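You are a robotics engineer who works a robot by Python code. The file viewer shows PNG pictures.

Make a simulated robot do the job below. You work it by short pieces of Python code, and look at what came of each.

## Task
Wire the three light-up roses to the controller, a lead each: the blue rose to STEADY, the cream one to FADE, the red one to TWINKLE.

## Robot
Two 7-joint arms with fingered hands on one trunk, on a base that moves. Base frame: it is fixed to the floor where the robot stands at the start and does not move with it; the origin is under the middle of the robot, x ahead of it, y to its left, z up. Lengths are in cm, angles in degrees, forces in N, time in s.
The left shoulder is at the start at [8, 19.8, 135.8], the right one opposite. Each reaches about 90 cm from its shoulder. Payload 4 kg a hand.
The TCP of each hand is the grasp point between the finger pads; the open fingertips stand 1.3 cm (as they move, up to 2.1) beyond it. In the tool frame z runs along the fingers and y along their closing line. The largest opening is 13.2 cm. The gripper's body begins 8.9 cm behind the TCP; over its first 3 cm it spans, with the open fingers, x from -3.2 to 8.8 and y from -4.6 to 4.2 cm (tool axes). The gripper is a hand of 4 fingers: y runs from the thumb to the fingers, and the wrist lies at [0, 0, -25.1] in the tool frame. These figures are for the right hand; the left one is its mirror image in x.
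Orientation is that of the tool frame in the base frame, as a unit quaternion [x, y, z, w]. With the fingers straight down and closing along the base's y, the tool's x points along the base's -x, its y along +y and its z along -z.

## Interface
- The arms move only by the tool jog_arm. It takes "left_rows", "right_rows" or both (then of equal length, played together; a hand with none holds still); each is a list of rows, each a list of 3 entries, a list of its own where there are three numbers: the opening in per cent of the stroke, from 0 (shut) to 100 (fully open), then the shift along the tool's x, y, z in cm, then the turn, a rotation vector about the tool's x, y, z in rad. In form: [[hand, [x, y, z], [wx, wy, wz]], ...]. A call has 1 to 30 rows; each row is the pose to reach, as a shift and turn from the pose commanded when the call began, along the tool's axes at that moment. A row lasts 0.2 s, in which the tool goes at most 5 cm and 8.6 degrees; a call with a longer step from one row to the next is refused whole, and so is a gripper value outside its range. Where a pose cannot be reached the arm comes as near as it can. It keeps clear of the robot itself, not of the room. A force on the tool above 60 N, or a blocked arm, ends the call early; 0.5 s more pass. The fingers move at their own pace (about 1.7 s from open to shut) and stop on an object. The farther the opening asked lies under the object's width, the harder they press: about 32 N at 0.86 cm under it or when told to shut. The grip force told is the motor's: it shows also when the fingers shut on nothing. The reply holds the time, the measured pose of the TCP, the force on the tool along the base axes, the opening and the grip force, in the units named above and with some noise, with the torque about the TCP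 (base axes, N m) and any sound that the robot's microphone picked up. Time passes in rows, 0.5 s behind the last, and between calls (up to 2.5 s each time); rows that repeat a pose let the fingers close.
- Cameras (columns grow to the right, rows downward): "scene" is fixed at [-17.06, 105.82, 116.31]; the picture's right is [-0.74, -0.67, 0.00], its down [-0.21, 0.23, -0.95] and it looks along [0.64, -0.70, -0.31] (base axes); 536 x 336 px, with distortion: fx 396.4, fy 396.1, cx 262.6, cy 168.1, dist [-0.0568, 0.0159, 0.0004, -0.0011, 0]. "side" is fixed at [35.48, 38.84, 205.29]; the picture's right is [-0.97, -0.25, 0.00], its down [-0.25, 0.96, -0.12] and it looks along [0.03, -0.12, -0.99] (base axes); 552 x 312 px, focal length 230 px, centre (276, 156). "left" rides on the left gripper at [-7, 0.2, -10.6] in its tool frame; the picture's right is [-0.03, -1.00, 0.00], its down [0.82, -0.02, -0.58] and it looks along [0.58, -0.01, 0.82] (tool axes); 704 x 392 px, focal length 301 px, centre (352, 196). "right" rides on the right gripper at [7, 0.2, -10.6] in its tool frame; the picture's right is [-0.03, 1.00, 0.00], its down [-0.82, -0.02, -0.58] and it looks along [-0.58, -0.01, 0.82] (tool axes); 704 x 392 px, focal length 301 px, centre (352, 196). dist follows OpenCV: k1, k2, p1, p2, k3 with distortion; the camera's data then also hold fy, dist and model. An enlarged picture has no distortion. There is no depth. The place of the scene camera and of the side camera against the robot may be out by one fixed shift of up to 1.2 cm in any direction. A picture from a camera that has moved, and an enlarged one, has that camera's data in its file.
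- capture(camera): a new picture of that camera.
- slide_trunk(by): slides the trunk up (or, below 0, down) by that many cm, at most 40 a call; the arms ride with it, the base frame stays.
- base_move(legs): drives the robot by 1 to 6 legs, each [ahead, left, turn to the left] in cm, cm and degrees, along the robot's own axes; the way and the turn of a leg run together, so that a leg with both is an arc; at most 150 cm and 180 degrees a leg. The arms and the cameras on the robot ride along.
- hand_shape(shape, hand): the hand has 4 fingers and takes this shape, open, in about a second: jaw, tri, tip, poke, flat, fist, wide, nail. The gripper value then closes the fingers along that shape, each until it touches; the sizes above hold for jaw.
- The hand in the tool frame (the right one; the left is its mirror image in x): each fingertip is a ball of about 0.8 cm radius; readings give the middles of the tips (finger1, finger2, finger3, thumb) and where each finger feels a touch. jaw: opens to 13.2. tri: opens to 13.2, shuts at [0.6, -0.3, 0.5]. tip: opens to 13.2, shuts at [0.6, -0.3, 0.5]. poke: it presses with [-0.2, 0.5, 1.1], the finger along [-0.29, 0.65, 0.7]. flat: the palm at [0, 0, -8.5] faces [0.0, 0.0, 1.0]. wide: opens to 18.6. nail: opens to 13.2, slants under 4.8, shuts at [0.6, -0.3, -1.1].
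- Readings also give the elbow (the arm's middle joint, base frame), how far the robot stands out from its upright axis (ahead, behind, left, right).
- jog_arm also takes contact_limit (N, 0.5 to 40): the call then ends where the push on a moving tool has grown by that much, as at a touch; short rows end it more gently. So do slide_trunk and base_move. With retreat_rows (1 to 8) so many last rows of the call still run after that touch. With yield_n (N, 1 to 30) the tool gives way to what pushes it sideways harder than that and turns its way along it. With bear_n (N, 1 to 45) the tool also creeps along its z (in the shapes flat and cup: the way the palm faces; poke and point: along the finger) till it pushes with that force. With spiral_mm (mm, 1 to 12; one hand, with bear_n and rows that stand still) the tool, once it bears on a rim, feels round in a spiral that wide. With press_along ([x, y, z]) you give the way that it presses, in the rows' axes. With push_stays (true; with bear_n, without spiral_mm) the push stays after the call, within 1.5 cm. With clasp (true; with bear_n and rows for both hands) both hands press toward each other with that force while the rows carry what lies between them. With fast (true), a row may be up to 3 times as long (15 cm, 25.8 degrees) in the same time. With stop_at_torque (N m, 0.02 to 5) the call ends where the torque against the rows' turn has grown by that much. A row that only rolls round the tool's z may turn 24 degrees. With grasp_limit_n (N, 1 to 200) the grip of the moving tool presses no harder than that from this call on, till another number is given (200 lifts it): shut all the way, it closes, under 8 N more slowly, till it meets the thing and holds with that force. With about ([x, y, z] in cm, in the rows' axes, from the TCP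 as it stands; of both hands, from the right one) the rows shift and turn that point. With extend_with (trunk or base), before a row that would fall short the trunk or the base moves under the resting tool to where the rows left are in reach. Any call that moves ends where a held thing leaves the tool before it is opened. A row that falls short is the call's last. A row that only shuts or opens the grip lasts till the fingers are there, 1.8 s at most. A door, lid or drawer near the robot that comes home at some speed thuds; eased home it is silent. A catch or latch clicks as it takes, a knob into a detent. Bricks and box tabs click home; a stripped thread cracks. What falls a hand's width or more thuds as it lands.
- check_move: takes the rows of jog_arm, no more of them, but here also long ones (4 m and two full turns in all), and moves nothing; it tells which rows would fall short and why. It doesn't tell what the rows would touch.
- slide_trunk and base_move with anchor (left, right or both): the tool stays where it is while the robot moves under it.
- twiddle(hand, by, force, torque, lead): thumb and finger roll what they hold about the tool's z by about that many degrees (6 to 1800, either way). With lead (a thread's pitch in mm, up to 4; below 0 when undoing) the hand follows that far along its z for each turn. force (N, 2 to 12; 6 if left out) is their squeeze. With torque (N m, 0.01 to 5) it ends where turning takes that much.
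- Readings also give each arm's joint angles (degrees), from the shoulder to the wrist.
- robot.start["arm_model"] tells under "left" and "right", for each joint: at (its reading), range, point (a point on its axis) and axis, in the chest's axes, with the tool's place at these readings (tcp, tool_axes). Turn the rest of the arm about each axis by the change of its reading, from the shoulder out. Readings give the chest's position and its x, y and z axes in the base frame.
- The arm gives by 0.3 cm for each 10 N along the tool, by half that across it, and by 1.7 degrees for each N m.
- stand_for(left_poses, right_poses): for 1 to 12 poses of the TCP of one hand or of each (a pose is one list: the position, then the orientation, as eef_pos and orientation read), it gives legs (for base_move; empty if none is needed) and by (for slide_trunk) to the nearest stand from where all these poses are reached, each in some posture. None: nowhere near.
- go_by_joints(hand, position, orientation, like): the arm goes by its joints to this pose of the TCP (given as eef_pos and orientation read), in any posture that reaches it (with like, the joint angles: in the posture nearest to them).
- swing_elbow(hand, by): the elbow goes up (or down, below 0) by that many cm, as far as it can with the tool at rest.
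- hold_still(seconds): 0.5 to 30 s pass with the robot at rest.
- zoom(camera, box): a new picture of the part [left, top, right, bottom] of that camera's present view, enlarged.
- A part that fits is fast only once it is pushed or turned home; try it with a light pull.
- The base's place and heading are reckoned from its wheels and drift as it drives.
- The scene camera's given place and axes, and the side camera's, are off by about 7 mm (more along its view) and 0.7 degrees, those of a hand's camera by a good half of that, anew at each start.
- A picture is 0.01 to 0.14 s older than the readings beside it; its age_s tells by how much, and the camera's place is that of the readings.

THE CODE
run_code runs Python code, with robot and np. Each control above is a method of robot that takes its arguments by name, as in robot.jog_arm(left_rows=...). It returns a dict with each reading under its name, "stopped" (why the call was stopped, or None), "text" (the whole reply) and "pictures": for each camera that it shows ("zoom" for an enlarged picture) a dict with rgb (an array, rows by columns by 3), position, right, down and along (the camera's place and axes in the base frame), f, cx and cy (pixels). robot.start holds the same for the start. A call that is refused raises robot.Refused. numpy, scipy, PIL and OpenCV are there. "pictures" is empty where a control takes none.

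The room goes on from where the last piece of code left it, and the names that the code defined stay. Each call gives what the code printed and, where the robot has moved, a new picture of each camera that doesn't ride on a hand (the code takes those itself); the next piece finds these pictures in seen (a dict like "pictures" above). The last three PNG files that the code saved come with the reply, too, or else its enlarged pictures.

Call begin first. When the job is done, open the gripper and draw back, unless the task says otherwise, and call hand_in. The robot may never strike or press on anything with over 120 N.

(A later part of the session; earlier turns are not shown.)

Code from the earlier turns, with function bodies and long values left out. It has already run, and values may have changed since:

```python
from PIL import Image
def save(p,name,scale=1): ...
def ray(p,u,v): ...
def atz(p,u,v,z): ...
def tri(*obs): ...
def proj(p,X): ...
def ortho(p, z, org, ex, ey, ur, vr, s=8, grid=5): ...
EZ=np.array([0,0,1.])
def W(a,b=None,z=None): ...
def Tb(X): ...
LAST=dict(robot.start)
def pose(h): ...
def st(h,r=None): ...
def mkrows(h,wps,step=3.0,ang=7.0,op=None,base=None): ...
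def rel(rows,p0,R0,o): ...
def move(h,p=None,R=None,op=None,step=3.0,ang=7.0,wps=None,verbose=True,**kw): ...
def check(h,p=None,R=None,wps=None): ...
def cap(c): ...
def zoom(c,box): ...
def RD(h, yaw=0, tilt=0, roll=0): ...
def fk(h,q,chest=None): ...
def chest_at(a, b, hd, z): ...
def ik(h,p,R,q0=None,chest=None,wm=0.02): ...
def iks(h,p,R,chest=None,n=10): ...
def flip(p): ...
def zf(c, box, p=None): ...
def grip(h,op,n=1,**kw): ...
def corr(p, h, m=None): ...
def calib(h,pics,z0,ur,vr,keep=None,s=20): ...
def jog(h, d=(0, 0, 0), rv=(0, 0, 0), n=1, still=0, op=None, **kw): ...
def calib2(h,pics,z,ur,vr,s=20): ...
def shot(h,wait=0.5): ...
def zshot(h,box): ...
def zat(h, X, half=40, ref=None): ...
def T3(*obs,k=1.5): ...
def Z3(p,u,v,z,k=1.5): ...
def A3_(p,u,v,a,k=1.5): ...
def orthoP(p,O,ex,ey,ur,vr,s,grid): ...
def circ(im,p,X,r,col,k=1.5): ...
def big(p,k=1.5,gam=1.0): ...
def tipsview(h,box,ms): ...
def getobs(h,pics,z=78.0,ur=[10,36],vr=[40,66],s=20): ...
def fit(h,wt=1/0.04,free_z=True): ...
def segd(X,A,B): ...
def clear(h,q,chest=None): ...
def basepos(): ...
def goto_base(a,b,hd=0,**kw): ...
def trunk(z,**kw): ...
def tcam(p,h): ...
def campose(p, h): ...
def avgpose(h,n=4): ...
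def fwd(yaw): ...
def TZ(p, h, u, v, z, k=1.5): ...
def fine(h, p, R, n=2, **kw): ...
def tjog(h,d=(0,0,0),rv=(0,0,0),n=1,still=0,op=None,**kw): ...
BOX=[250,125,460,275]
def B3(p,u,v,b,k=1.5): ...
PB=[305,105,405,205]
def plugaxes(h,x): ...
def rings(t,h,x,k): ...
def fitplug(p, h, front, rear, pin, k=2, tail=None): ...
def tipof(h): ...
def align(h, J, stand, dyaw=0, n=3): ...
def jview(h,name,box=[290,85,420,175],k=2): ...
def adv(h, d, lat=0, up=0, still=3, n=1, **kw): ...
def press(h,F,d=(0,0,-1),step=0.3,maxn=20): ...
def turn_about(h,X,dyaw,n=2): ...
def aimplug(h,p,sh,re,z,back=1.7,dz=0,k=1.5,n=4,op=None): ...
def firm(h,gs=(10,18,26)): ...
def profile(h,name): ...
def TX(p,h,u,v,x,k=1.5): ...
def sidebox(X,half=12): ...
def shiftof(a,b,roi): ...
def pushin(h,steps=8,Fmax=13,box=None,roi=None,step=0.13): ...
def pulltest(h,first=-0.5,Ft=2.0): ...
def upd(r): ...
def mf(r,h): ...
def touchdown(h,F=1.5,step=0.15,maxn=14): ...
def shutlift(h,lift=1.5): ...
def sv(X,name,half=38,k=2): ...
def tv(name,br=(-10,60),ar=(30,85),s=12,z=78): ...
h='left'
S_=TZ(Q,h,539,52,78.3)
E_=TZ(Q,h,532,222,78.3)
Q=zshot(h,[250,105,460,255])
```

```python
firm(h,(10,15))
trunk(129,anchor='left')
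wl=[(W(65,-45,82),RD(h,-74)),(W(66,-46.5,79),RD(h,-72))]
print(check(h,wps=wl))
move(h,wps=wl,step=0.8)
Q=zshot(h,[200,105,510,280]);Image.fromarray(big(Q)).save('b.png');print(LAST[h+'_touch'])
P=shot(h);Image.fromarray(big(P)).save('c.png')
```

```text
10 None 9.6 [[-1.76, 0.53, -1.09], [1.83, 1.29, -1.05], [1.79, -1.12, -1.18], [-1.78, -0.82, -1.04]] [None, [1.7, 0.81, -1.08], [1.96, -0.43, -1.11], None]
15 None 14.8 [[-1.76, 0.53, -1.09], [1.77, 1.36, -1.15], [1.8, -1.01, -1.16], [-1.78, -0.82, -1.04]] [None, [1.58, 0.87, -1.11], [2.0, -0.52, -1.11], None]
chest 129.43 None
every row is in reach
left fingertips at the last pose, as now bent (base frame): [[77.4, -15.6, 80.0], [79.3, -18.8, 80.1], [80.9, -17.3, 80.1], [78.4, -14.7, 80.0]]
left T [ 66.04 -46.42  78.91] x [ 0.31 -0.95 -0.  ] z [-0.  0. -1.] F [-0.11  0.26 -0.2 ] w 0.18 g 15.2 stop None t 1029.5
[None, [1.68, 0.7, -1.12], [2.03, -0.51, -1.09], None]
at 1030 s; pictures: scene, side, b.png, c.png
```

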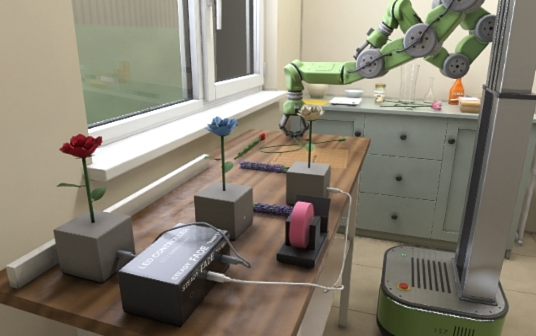

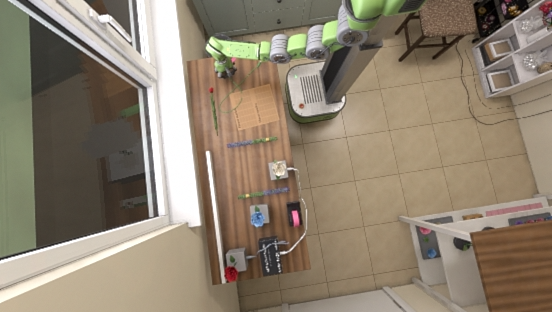

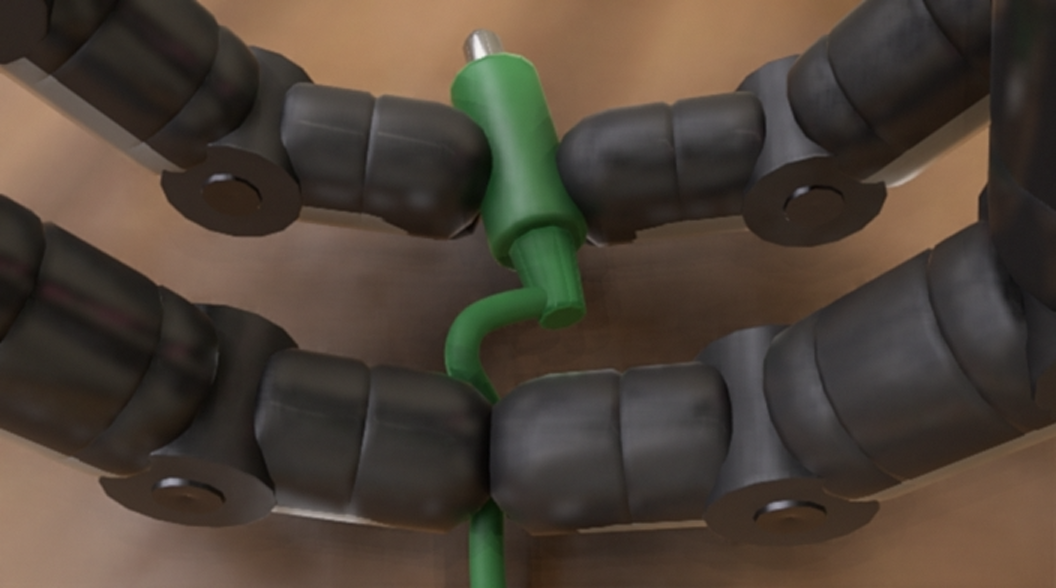

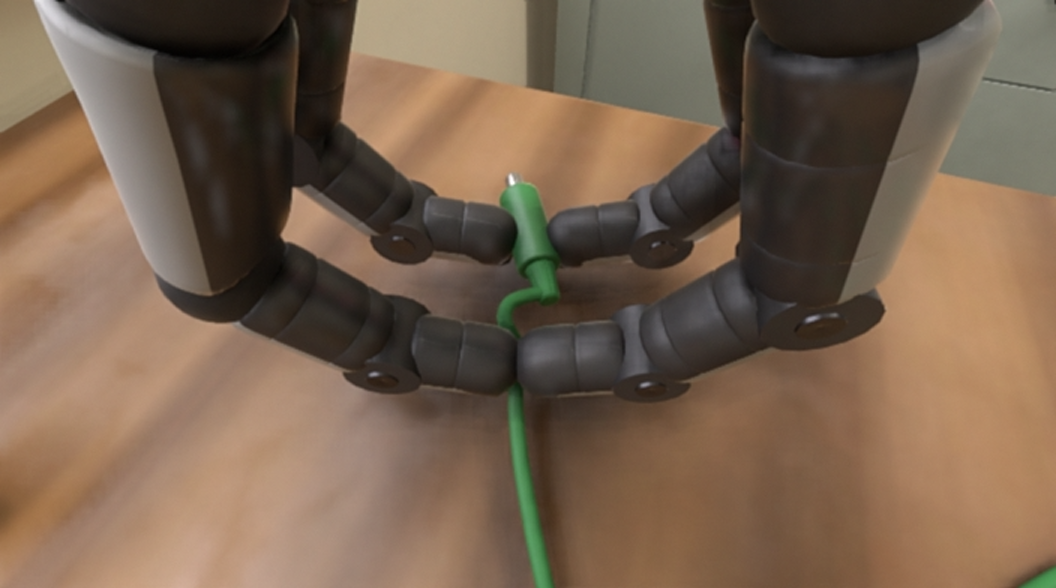

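```python
tjog(h,(0,0,0.9),n=3,still=1)
touchdown(h,F=1.0,maxn=4)
grip(h,24,n=4)
tjog(h,(0,0,-1.2),n=3,still=3)
Q=zshot(h,[200,105,510,280]);Image.fromarray(big(Q)).save('b.png');st(h)
```

```text
td 77.84 [ 0.21 -0.21 -0.16] [None, [1.69, 0.66, -1.01], [2.03, -0.52, -1.1], None] 
  td 77.69 [-0.1  -0.29  2.16] [[-1.8, 0.53, -0.34], [1.72, 0.72, -1.1], [2.01, -0.5, -1.04], [-1.87, -0.84, -0.34]] 
left T [ 65.95 -46.48  78.88] x [ 0.31 -0.95 -0.  ] z [-0.  0. -1.] F [0.  0.  0.5] w 3.18 g 0.0 stop None t 1035.9
at 1036 s; pictures: scene, side, b.png
```

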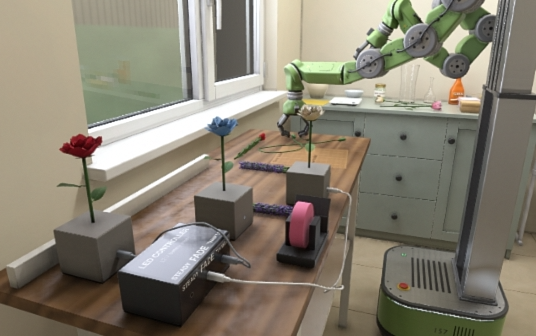

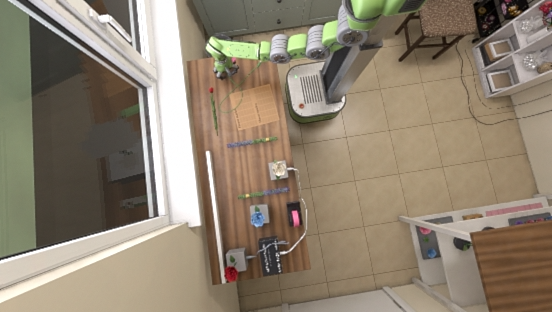

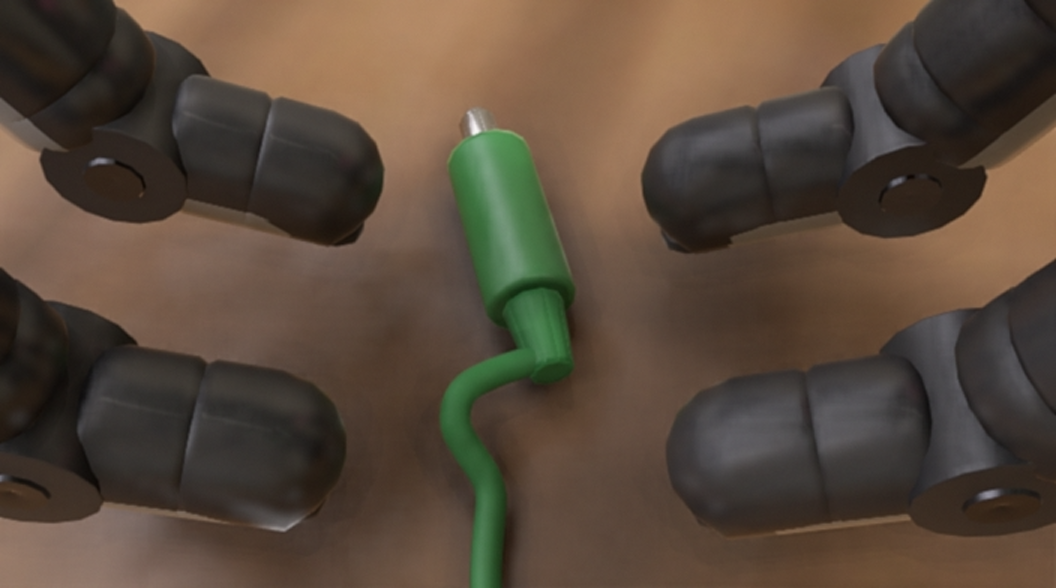

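```python
print(TZ(Q,h,488,160,78.5),TZ(Q,h,529,300,78.5),TZ(Q,h,552,368,78.5),TZ(Q,h,457,410,78.3),TZ(Q,h,490,510,78.2))
P0_,R0_=pose(h)
tjog(h,(1.3,0,0.75),n=3,still=1)
turn_about(h,(-1.8,0,0),-12,n=5)
Q=zshot(h,[200,105,510,280]);Image.fromarray(big(Q)).save('a.png')
turn_about(h,(-1.8,0,0),-7,n=4)
Q=zshot(h,[200,105,510,280]);Image.fromarray(big(Q)).save('b.png');st(h)
```

```text
[ 3.55 -0.44  0.4 ] [1.13 0.19 0.42] [0.11 0.49 0.42] [-0.39 -0.66  0.62] [-1.64 -0.21  0.73]
left T [ 65.93 -47.66  78.11] x [-0.01 -1.   -0.  ] z [-0.  0. -1.] F [-0.12 -0.28 -0.3 ] w 3.19 g 0.0 stop None t 1040.3
at 1040 s; pictures: scene, side, a.png, b.png
```

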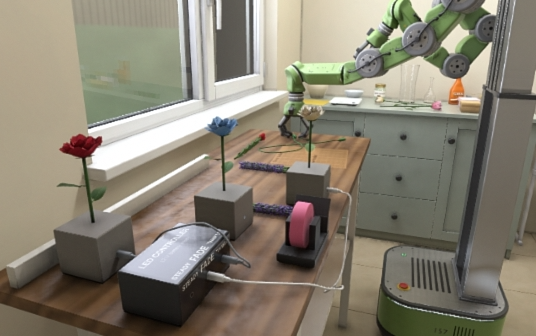

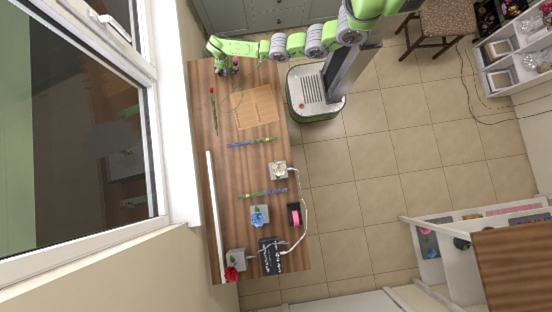

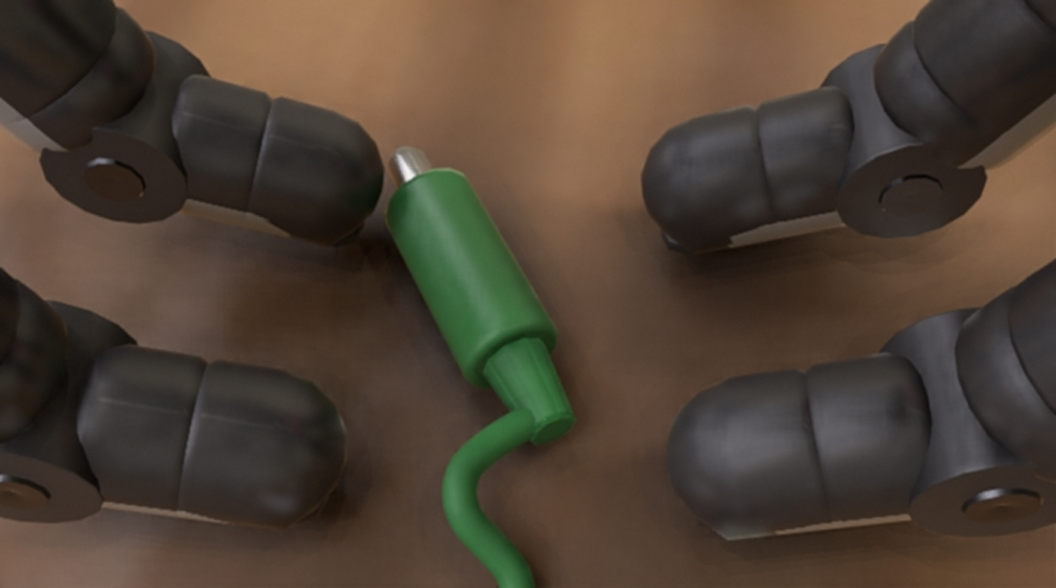

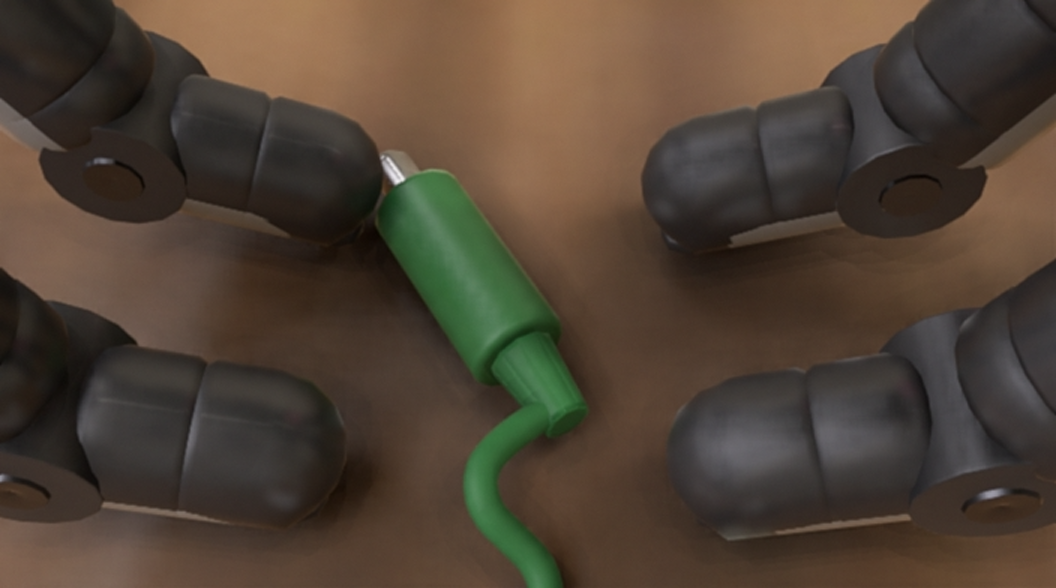

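```python
turn_about(h,(-1.8,0,0),-9,n=5)
Q=zshot(h,[200,105,510,280]);Image.fromarray(big(Q)).save('a.png')
tjog(h,(0,0,-1.8),n=2)
move(h,P0_+EZ*0.3,R0_,step=0.6,ang=4)
upd(robot.hold_still(seconds=0.5))
Q=zshot(h,[200,105,510,280]);Image.fromarray(big(Q)).save('b.png');st(h)
```

```text
left T [ 65.93 -46.55  79.14] x [ 0.31 -0.95 -0.01] z [-0.    0.01 -1.  ] F [ 0.45 -0.74  0.2 ] w 3.19 g 0.1 stop None t 1044.8
left T [ 65.91 -46.55  79.12] x [ 0.31 -0.95 -0.01] z [-0.    0.01 -1.  ] F [-0.46  0.2  -0.2 ] w 3.19 g 0.0 stop None t 1045.3
at 1045 s; pictures: scene, side, a.png, b.png
```

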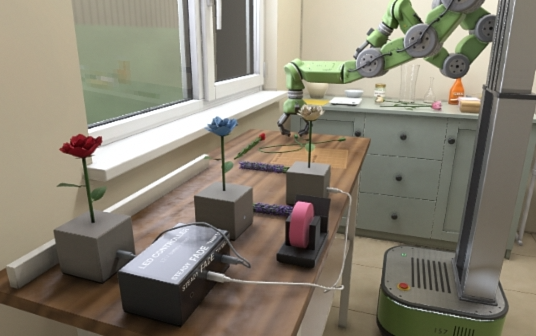

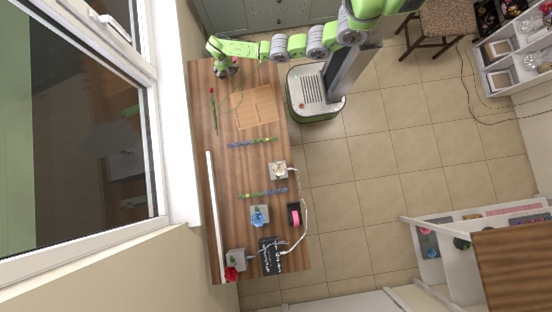

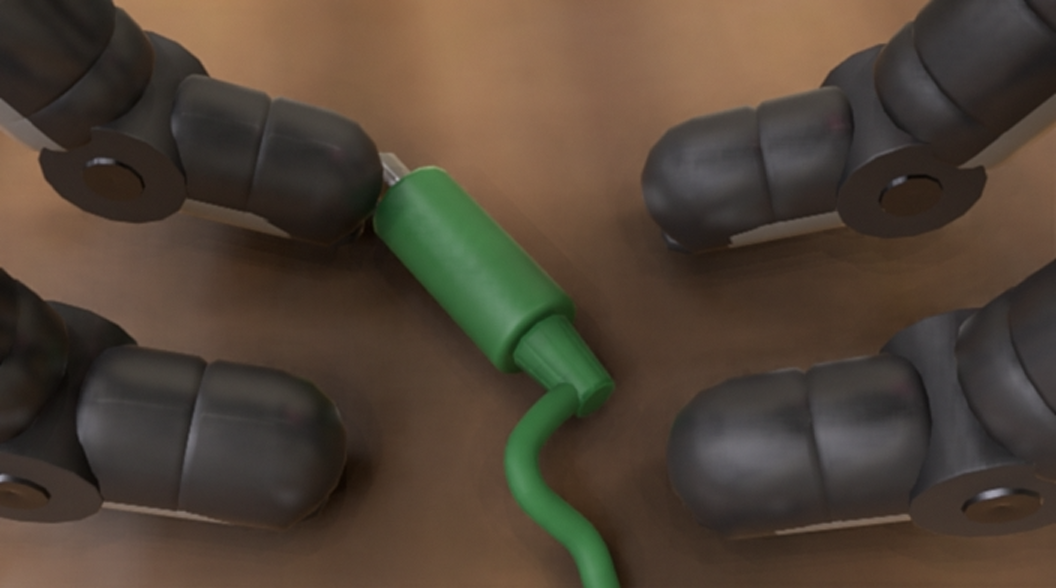

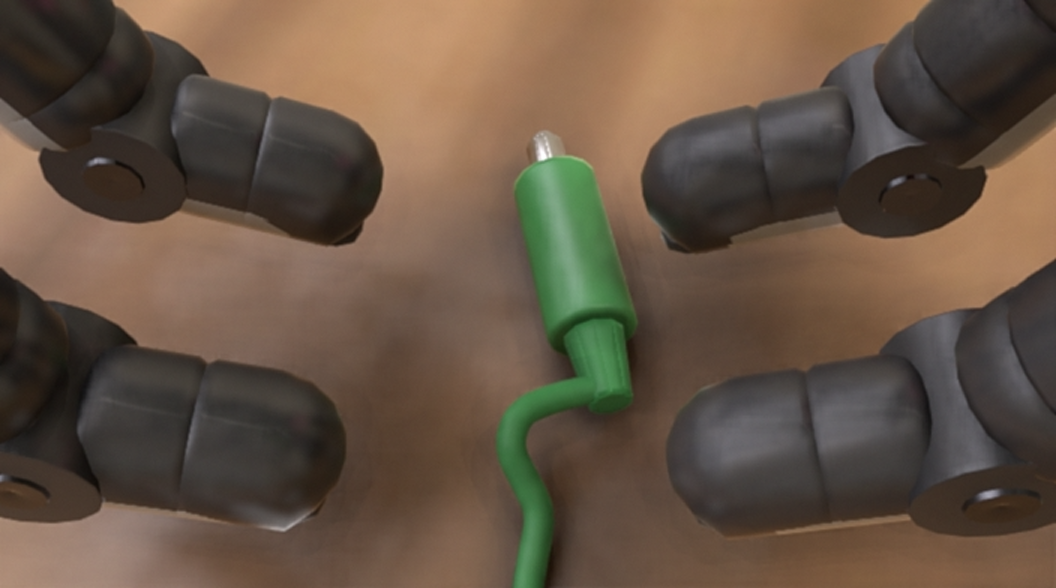

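```python
aimplug(h,Q,(555,185),(591,330),78.5,back=1.65,dz=1.0,n=4)
r=grip(h,17,n=2)
touchdown(h,F=2.0,maxn=6)
Q=zshot(h,[200,105,510,280]);Image.fromarray(big(Q)).save('a.png')
shutlift(h,0.8)
firm(h,(10,18,26))
upd(robot.hold_still(seconds=6))
Q=zshot(h,[200,105,510,280]);Image.fromarray(big(Q)).save('b.png');print(LAST[h+'_touch'])
```

```text
S [3.29 0.52 0.61] len 2.495648990053205 turn -10.91977738490926 shift [-0.1   1.17]
  td 78.11 [-0.19  0.05 -0.27] None 
  td 77.9 [0.27 0.43 0.8 ] None 
  td 77.71 [0.32 0.33 0.05] None 
  td 77.82 [-0.17 -0.42  1.98] [None, [2.09, 1.72, -0.31], [2.05, -1.65, -0.27], None] 
  td 77.8 [-0.98  1.    4.  ] [None, [1.98, 1.69, -0.26], [2.03, -1.59, -0.23], None] 
 shut None 0.7 [[-1.75, 0.64, -1.03], [1.85, 1.36, -1.02], [1.81, -1.33, -1.08], [-1.76, -0.81, -1.01]] [[-1.84, 0.61, -0.2], None, None, [-1.66, -0.71, -0.18]]
 shut None 5.3 [[-1.75, 0.64, -1.03], [1.75, 1.32, -1.17], [1.78, -1.12, -1.09], [-1.9, -0.78, -1.0]] [[-1.74, 0.55, -0.28], [1.72, 0.7, -1.01], [2.0, -0.62, -1.03], [-1.71, -0.74, -0.38]]
 lift None 5.3 [[-1.74, 0.54, -1.04], [1.75, 1.32, -1.17], [1.78, -1.12, -1.09], [-1.87, -0.83, -1.06]] [None, [1.72, 0.71, -1.06], [2.05, -0.62, -1.12], None]
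10 None 10.0 [[-1.74, 0.54, -1.04], [1.83, 1.18, -1.23], [1.79, -1.05, -1.17], [-1.92, -0.75, -0.97]] [None, [1.7, 0.58, -1.15], [1.87, -0.6, -1.05], None]
18 None 17.9 [[-1.74, 0.54, -1.04], [1.79, 1.15, -1.25], [1.84, -1.01, -1.16], [-1.92, -0.75, -0.97]] [None, [1.78, 0.58, -1.14], [1.98, -0.5, -1.15], None]
26 None 25.8 [[-1.74, 0.54, -1.04], [1.79, 1.15, -1.25], [1.84, -1.01, -1.16], [-1.91, -0.76, -1.02]] [None, [1.77, 0.57, -1.1], [1.84, -0.6, -1.04], None]
[None, [1.83, 0.57, -1.18], [1.94, -0.47, -1.0], None]
at 1065 s; pictures: scene, side, a.png, b.png
```

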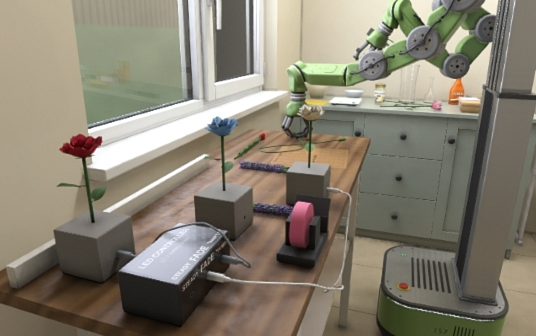

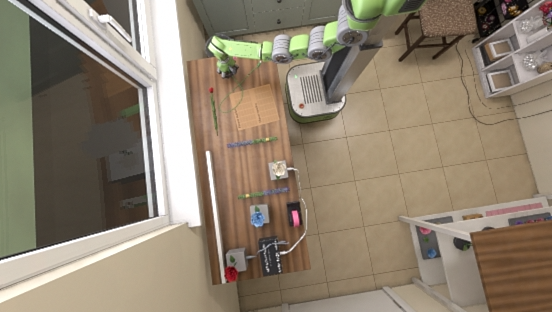

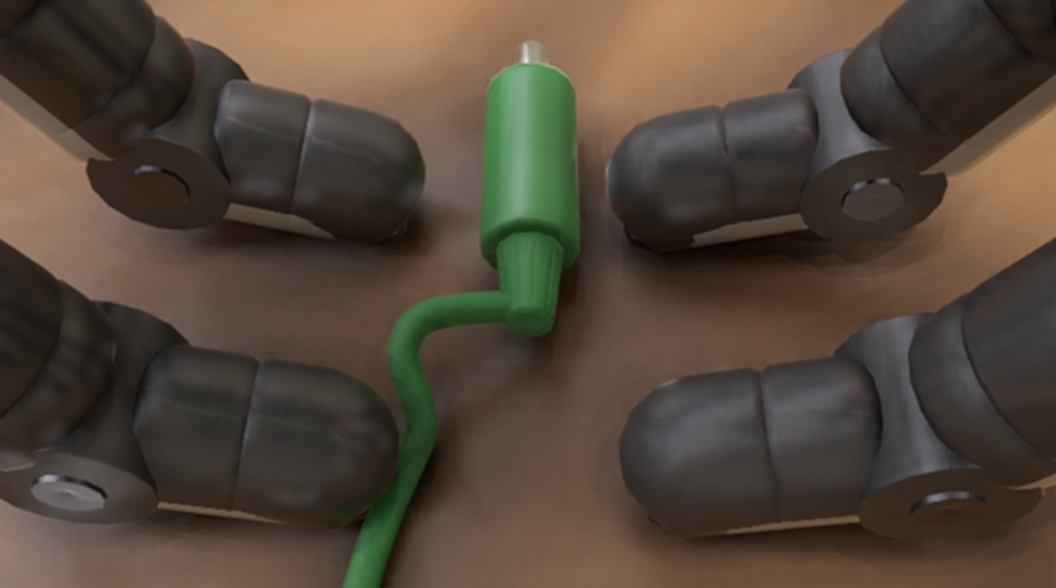

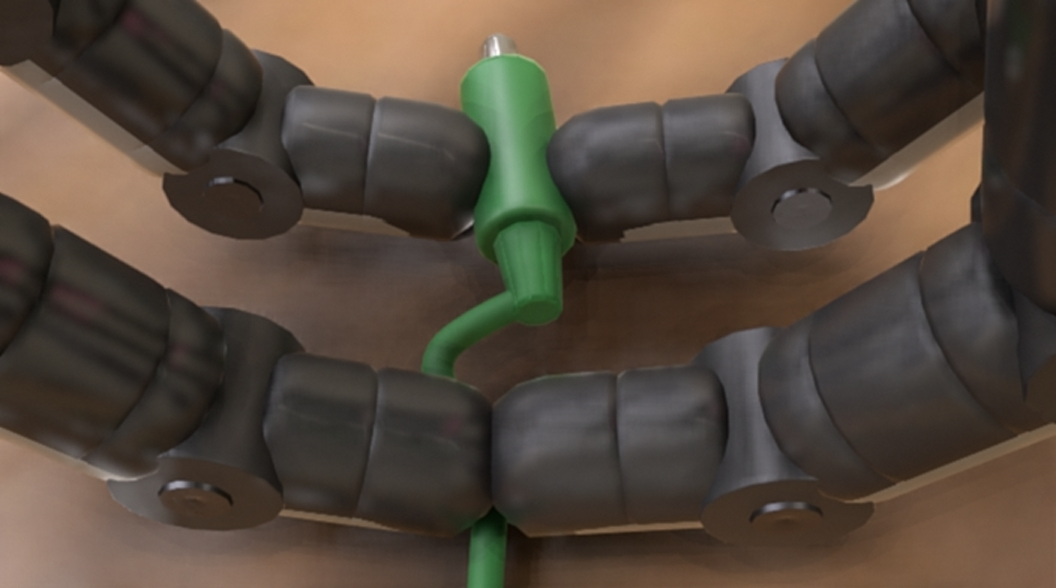

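```python
wl=[(W(64,-43,88),RD(h,-60)),(W(58,-30,100),RD(h,-25,10)),(W(52,-18,106),RD(h,0,20))]
print(check(h,wps=wl))
move(h,wps=wl,step=1.5,ang=5)
sv((58,-32,84),'a.png',half=55);tv('b.png')
QL=zshot('left',PB);Image.fromarray(big(QL,2,0.7)).save('c.png')
```

```text
every row is in reach
left fingertips at the last pose, as now bent (base frame): [[53.0, 2.6, 106.4], [56.3, 3.3, 107.9], [55.4, 5.3, 107.9], [52.4, 3.6, 106.4]]
left T [ 52.07 -18.07 106.02] x [ 0.94 -0.01  0.34] z [ 0.34 -0.01 -0.94] F [0.11 0.5  0.5 ] w 0.0 g 26.0 stop None t 1072.1
at 1072 s; pictures: scene, side, a.png, b.png, c.png
```

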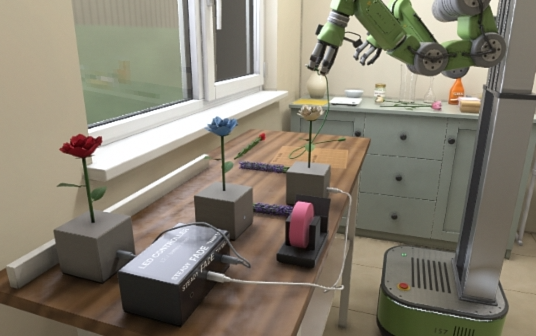

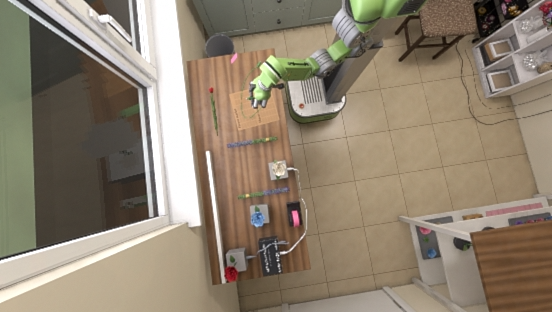

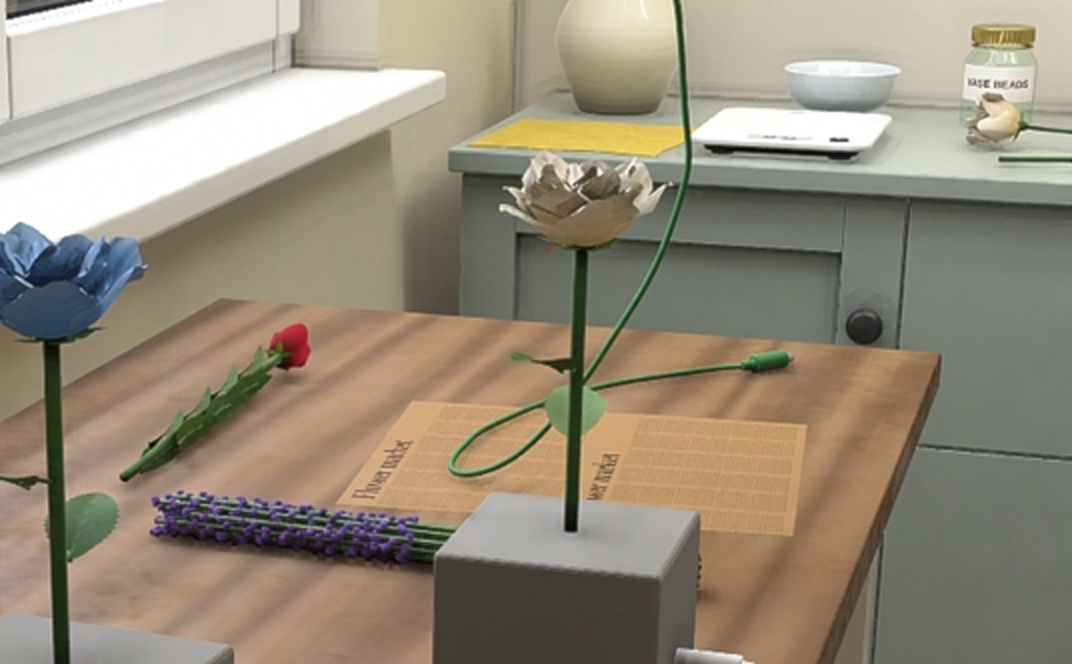

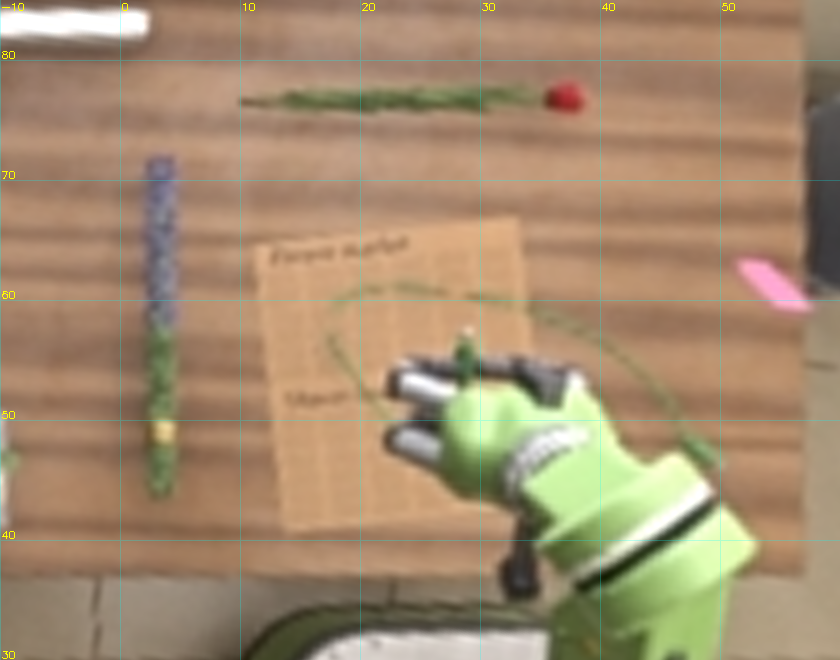

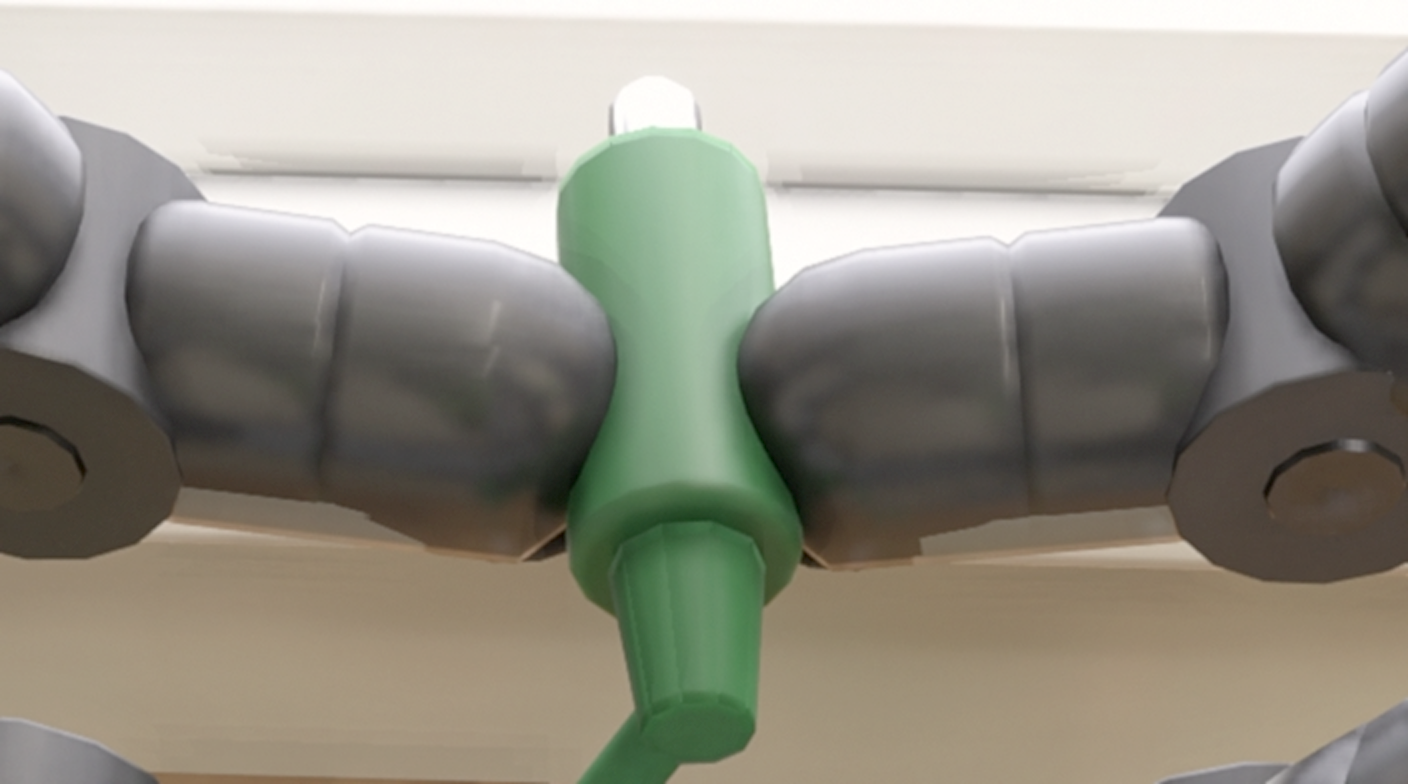

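```python
h='right'
wr=[(W(48,-60,98),RD(h,-70,5)),(W(48.8,-46.3,88),RD(h,-130)),(W(48.8,-46.3,83.5),RD(h,-130))]
t=check(h,wps=wr);print(t)
if t.startswith('every'):
    move(h,wps=wr,step=2.5,op=28)
    P=shot(h);Image.fromarray(big(P)).save('c.png')
    Q=zshot(h,[250,150,460,320]);Image.fromarray(big(Q)).save('b.png')
    print(LAST['right_joint angles'])
```

```text
right hand would fall short: row 2, 3, 4 (row 2: joint 3, 6 at its end (1 is at the shoulder); short by 1.6 cm and 7.0 degrees; another posture of the arm reaches the last pose; with extend_with the robot looks for a place from which the rows are in reach)
right fingertips at the last pose, as now bent (base frame): [[66.1, -22.3, 84.7], [65.2, -25.8, 84.7], [60.0, -24.2, 84.7], [61.2, -20.8, 84.7]]
at 1072 s; pictures: scene, side
```

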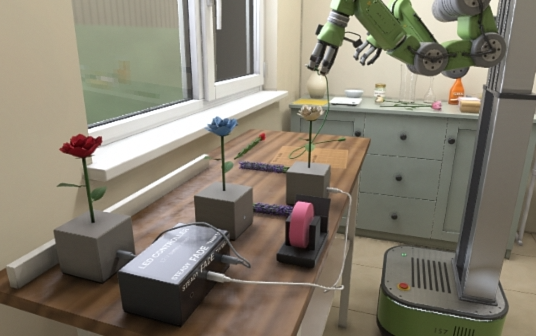

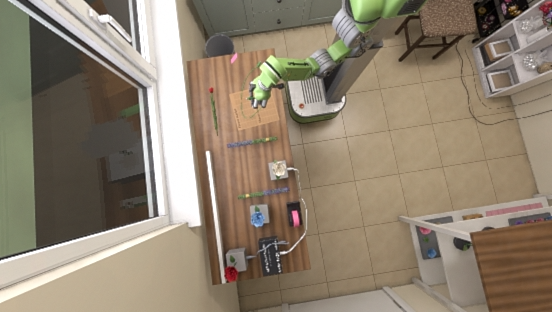

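```python
trunk(136,anchor='left')
wr=[(W(50,-66,100),RD(h,-25,15)),(W(50,-58,91),RD(h,-70,0)),(W(48.8,-46.3,88),RD(h,-130)),(W(48.8,-46.3,83.5),RD(h,-130))]
t=check(h,wps=wr);print(t)
if t.startswith('every'):
    move(h,wps=wr,step=2.5,op=28)
    P=shot(h);Image.fromarray(big(P)).save('c.png')
    Q=zshot(h,[250,150,460,320]);Image.fromarray(big(Q)).save('b.png')
    print(LAST['right_joint angles'])
```

```text
chest 130.6 None
every row is in reach
right fingertips at the last pose, as now bent (base frame): [[66.1, -22.4, 84.5], [65.2, -25.9, 84.5], [60.0, -24.3, 84.5], [61.1, -20.9, 84.5]]
right T [ 48.8  -46.26  83.29] x [ 0.64  0.77 -0.  ] z [-0. -0. -1.] F [-0.25 -0.33  0.2 ] w 3.52 g 0.0 stop None t 1080.1
[-33.1, -14.0, 81.5, 26.4, 38.2, -115.3, 111.0]
at 1081 s; pictures: scene, side, c.png, b.png
```

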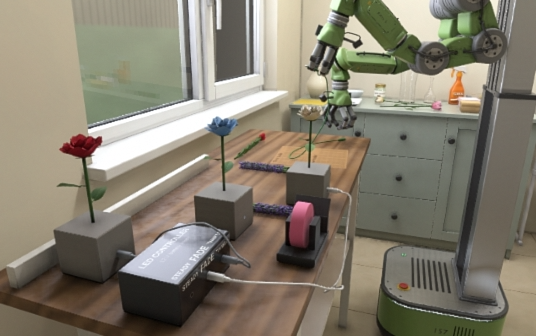

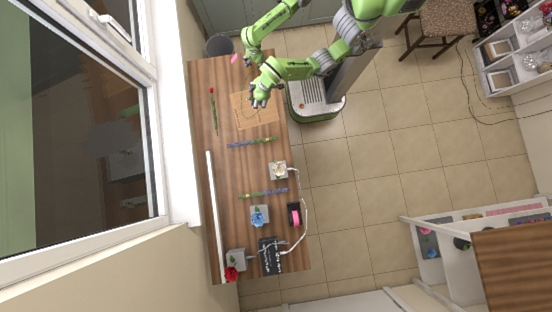

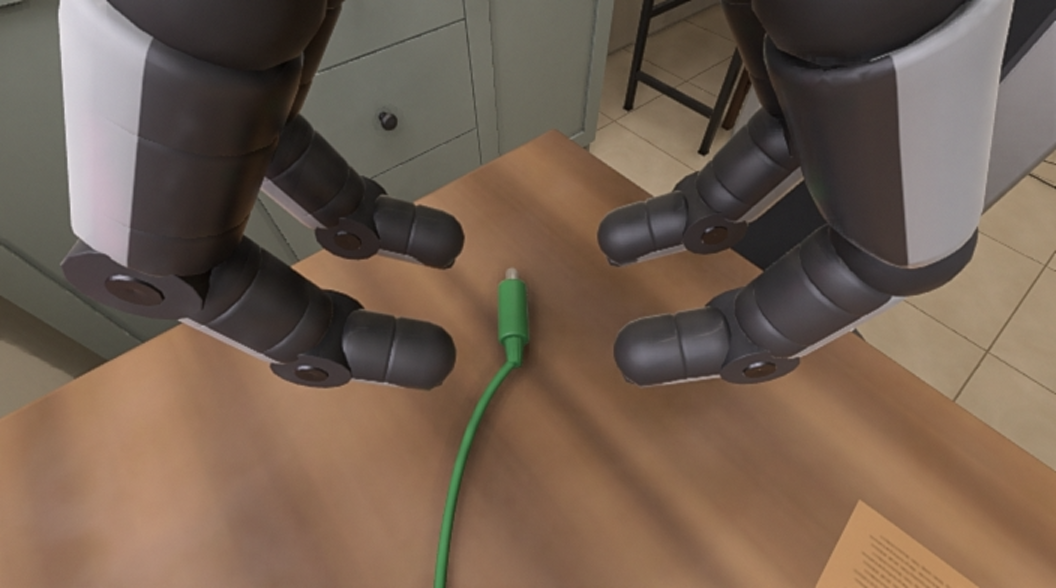

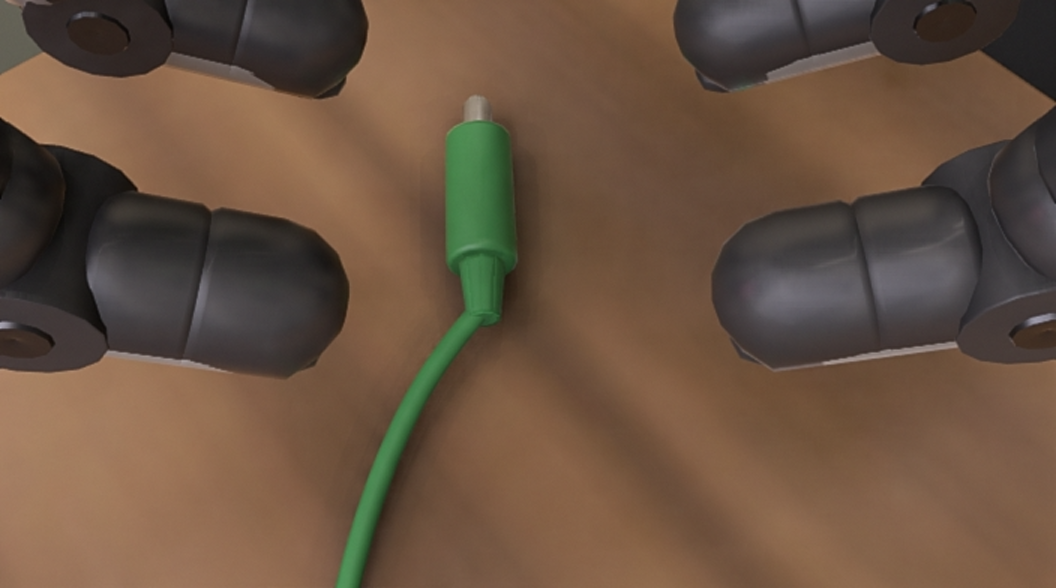

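```python
aimplug(h,Q,(479,142),(482,263),78.6,back=1.7,dz=3.0,op=28)
upd(robot.hold_still(seconds=0.5));st(h)
Q=zshot(h,BOX);Image.fromarray(big(Q)).save('b.png')
```

```text
S [-4.24  0.7   4.68] len 2.4716565421560164 turn -1.082595729736528 shift [-0.74  0.63]
right T [ 48.89 -47.27  80.48] x [0.63 0.78 0.  ] z [ 0. -0. -1.] F [-0.89 -0.05  0.6 ] w 3.52 g 0.1 stop None t 1082.4
at 1082 s; pictures: scene, side, b.png
```

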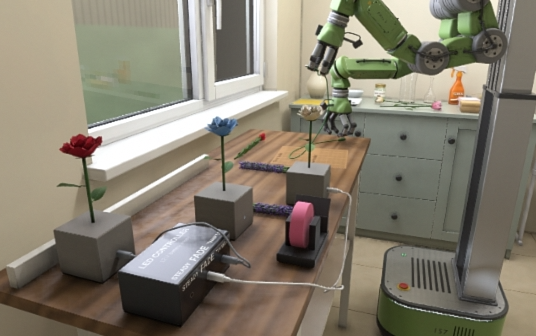

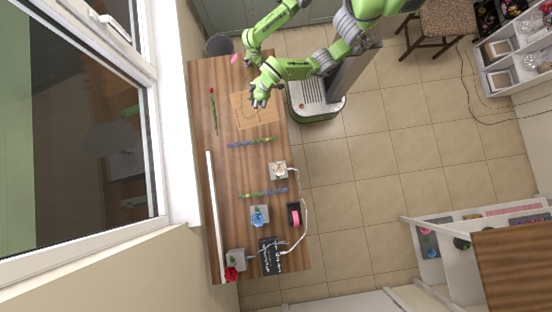

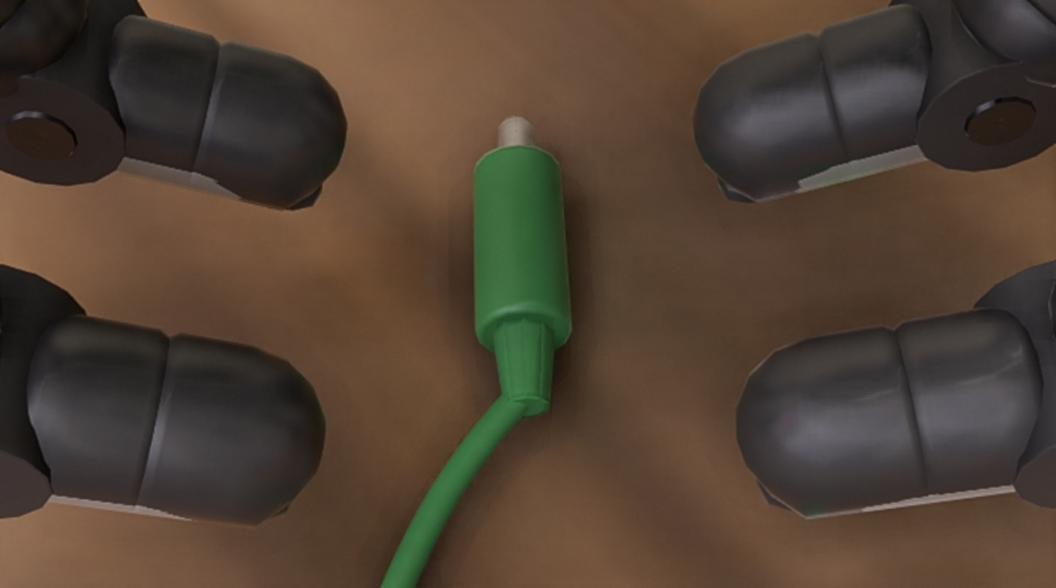

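```python
aimplug(h,Q,(517,173),(523,330),78.6,back=1.7,dz=2.25,op=28)
grip(h,14,n=4)
touchdown(h,F=2.5,maxn=8)
Q=zshot(h,[250,105,460,255]);Image.fromarray(big(Q)).save('b.png')
```

```text
S [-3.59  0.01  1.84] len 2.5065332002004004 turn -0.3622216424069822 shift [-0.09 -0.02]
  td 78.03 [-0.1  -0.15  0.42] None 
  td 77.94 [-0.01  0.33  1.85] None 
  td 77.95 [0.73 1.32 4.01] None
at 1089 s; pictures: scene, side, b.png
```

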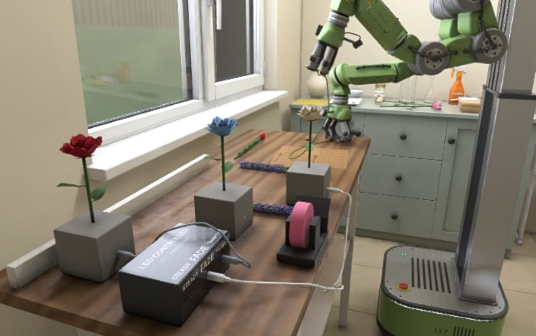

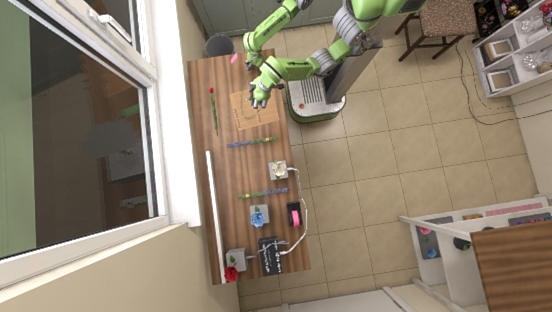

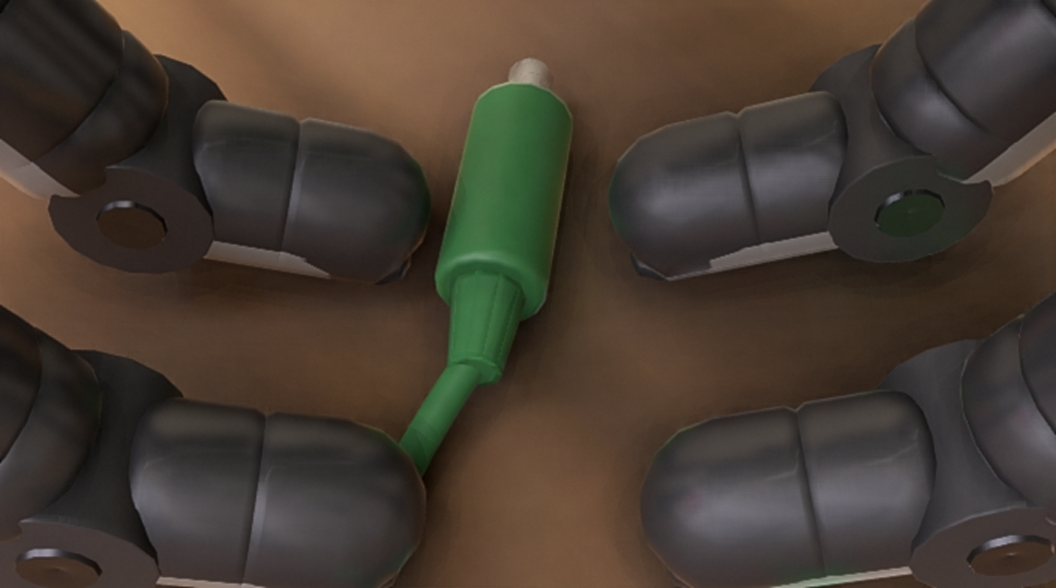

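```python
tjog(h,(0,0,-0.9),n=2,still=1)
grip(h,28,n=4)
Q=zshot(h,[250,115,460,265]);Image.fromarray(big(Q)).save('b.png');st(h)
```

```text
right T [ 48.75 -47.35  78.66] x [ 0.62  0.78 -0.  ] z [ 0. -0. -1.] F [-1.3   0.01 -0.3 ] w 3.55 g 0.0 stop None t 1091.4
at 1091 s; pictures: scene, side, b.png
```

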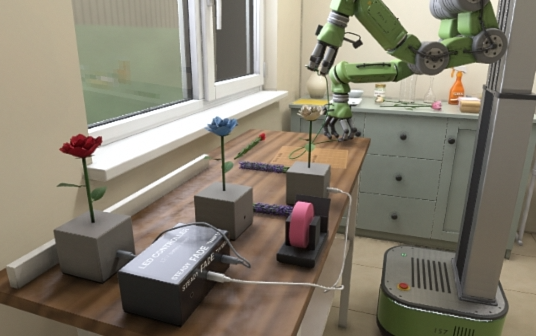

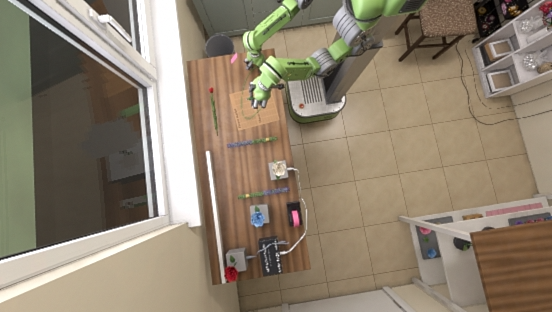

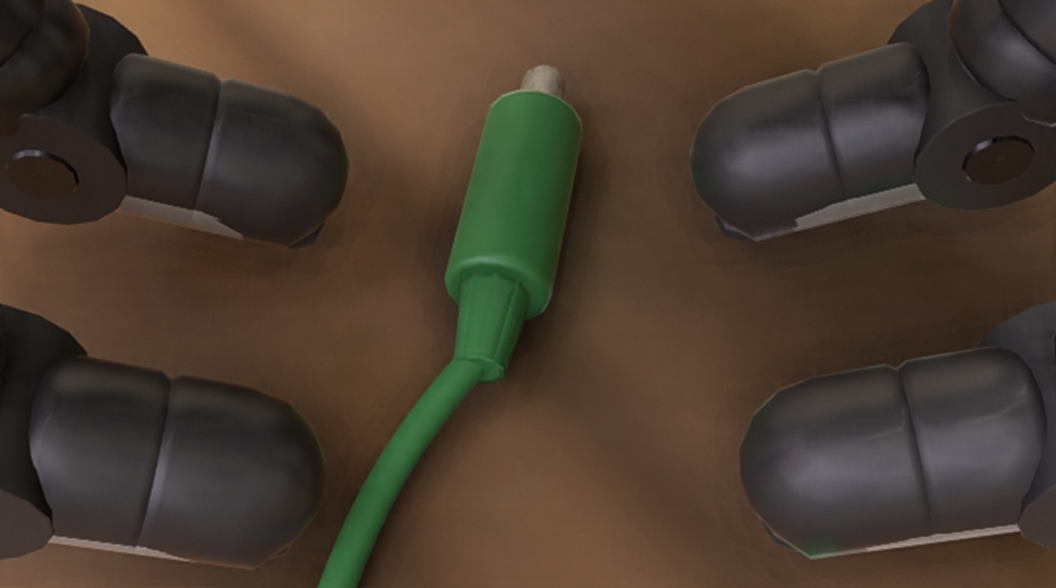

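```python
aimplug(h,Q,(536,121),(498,290),78.5,back=1.7,dz=0.55,op=28)
grip(h,17,n=3)
touchdown(h,F=2.0,maxn=8)
Q=zshot(h,[250,105,460,255]);Image.fromarray(big(Q)).save('b.png')
```

```text
S [-3.48 -0.23  0.  ] len 2.589772123546298 turn 11.047062649122683 shift [-0.04  0.45]
  td 77.72 [ 0.1   0.06 -0.63] None 
  td 77.67 [-0.16  0.1   0.18] None 
  td 77.66 [-0.1  -0.77  2.9 ] [[1.93, 1.54, -0.29], [-1.72, 1.59, -0.32], [-1.82, -1.9, -0.26], [1.92, -1.86, -0.31]]
at 1097 s; pictures: scene, side, b.png
```

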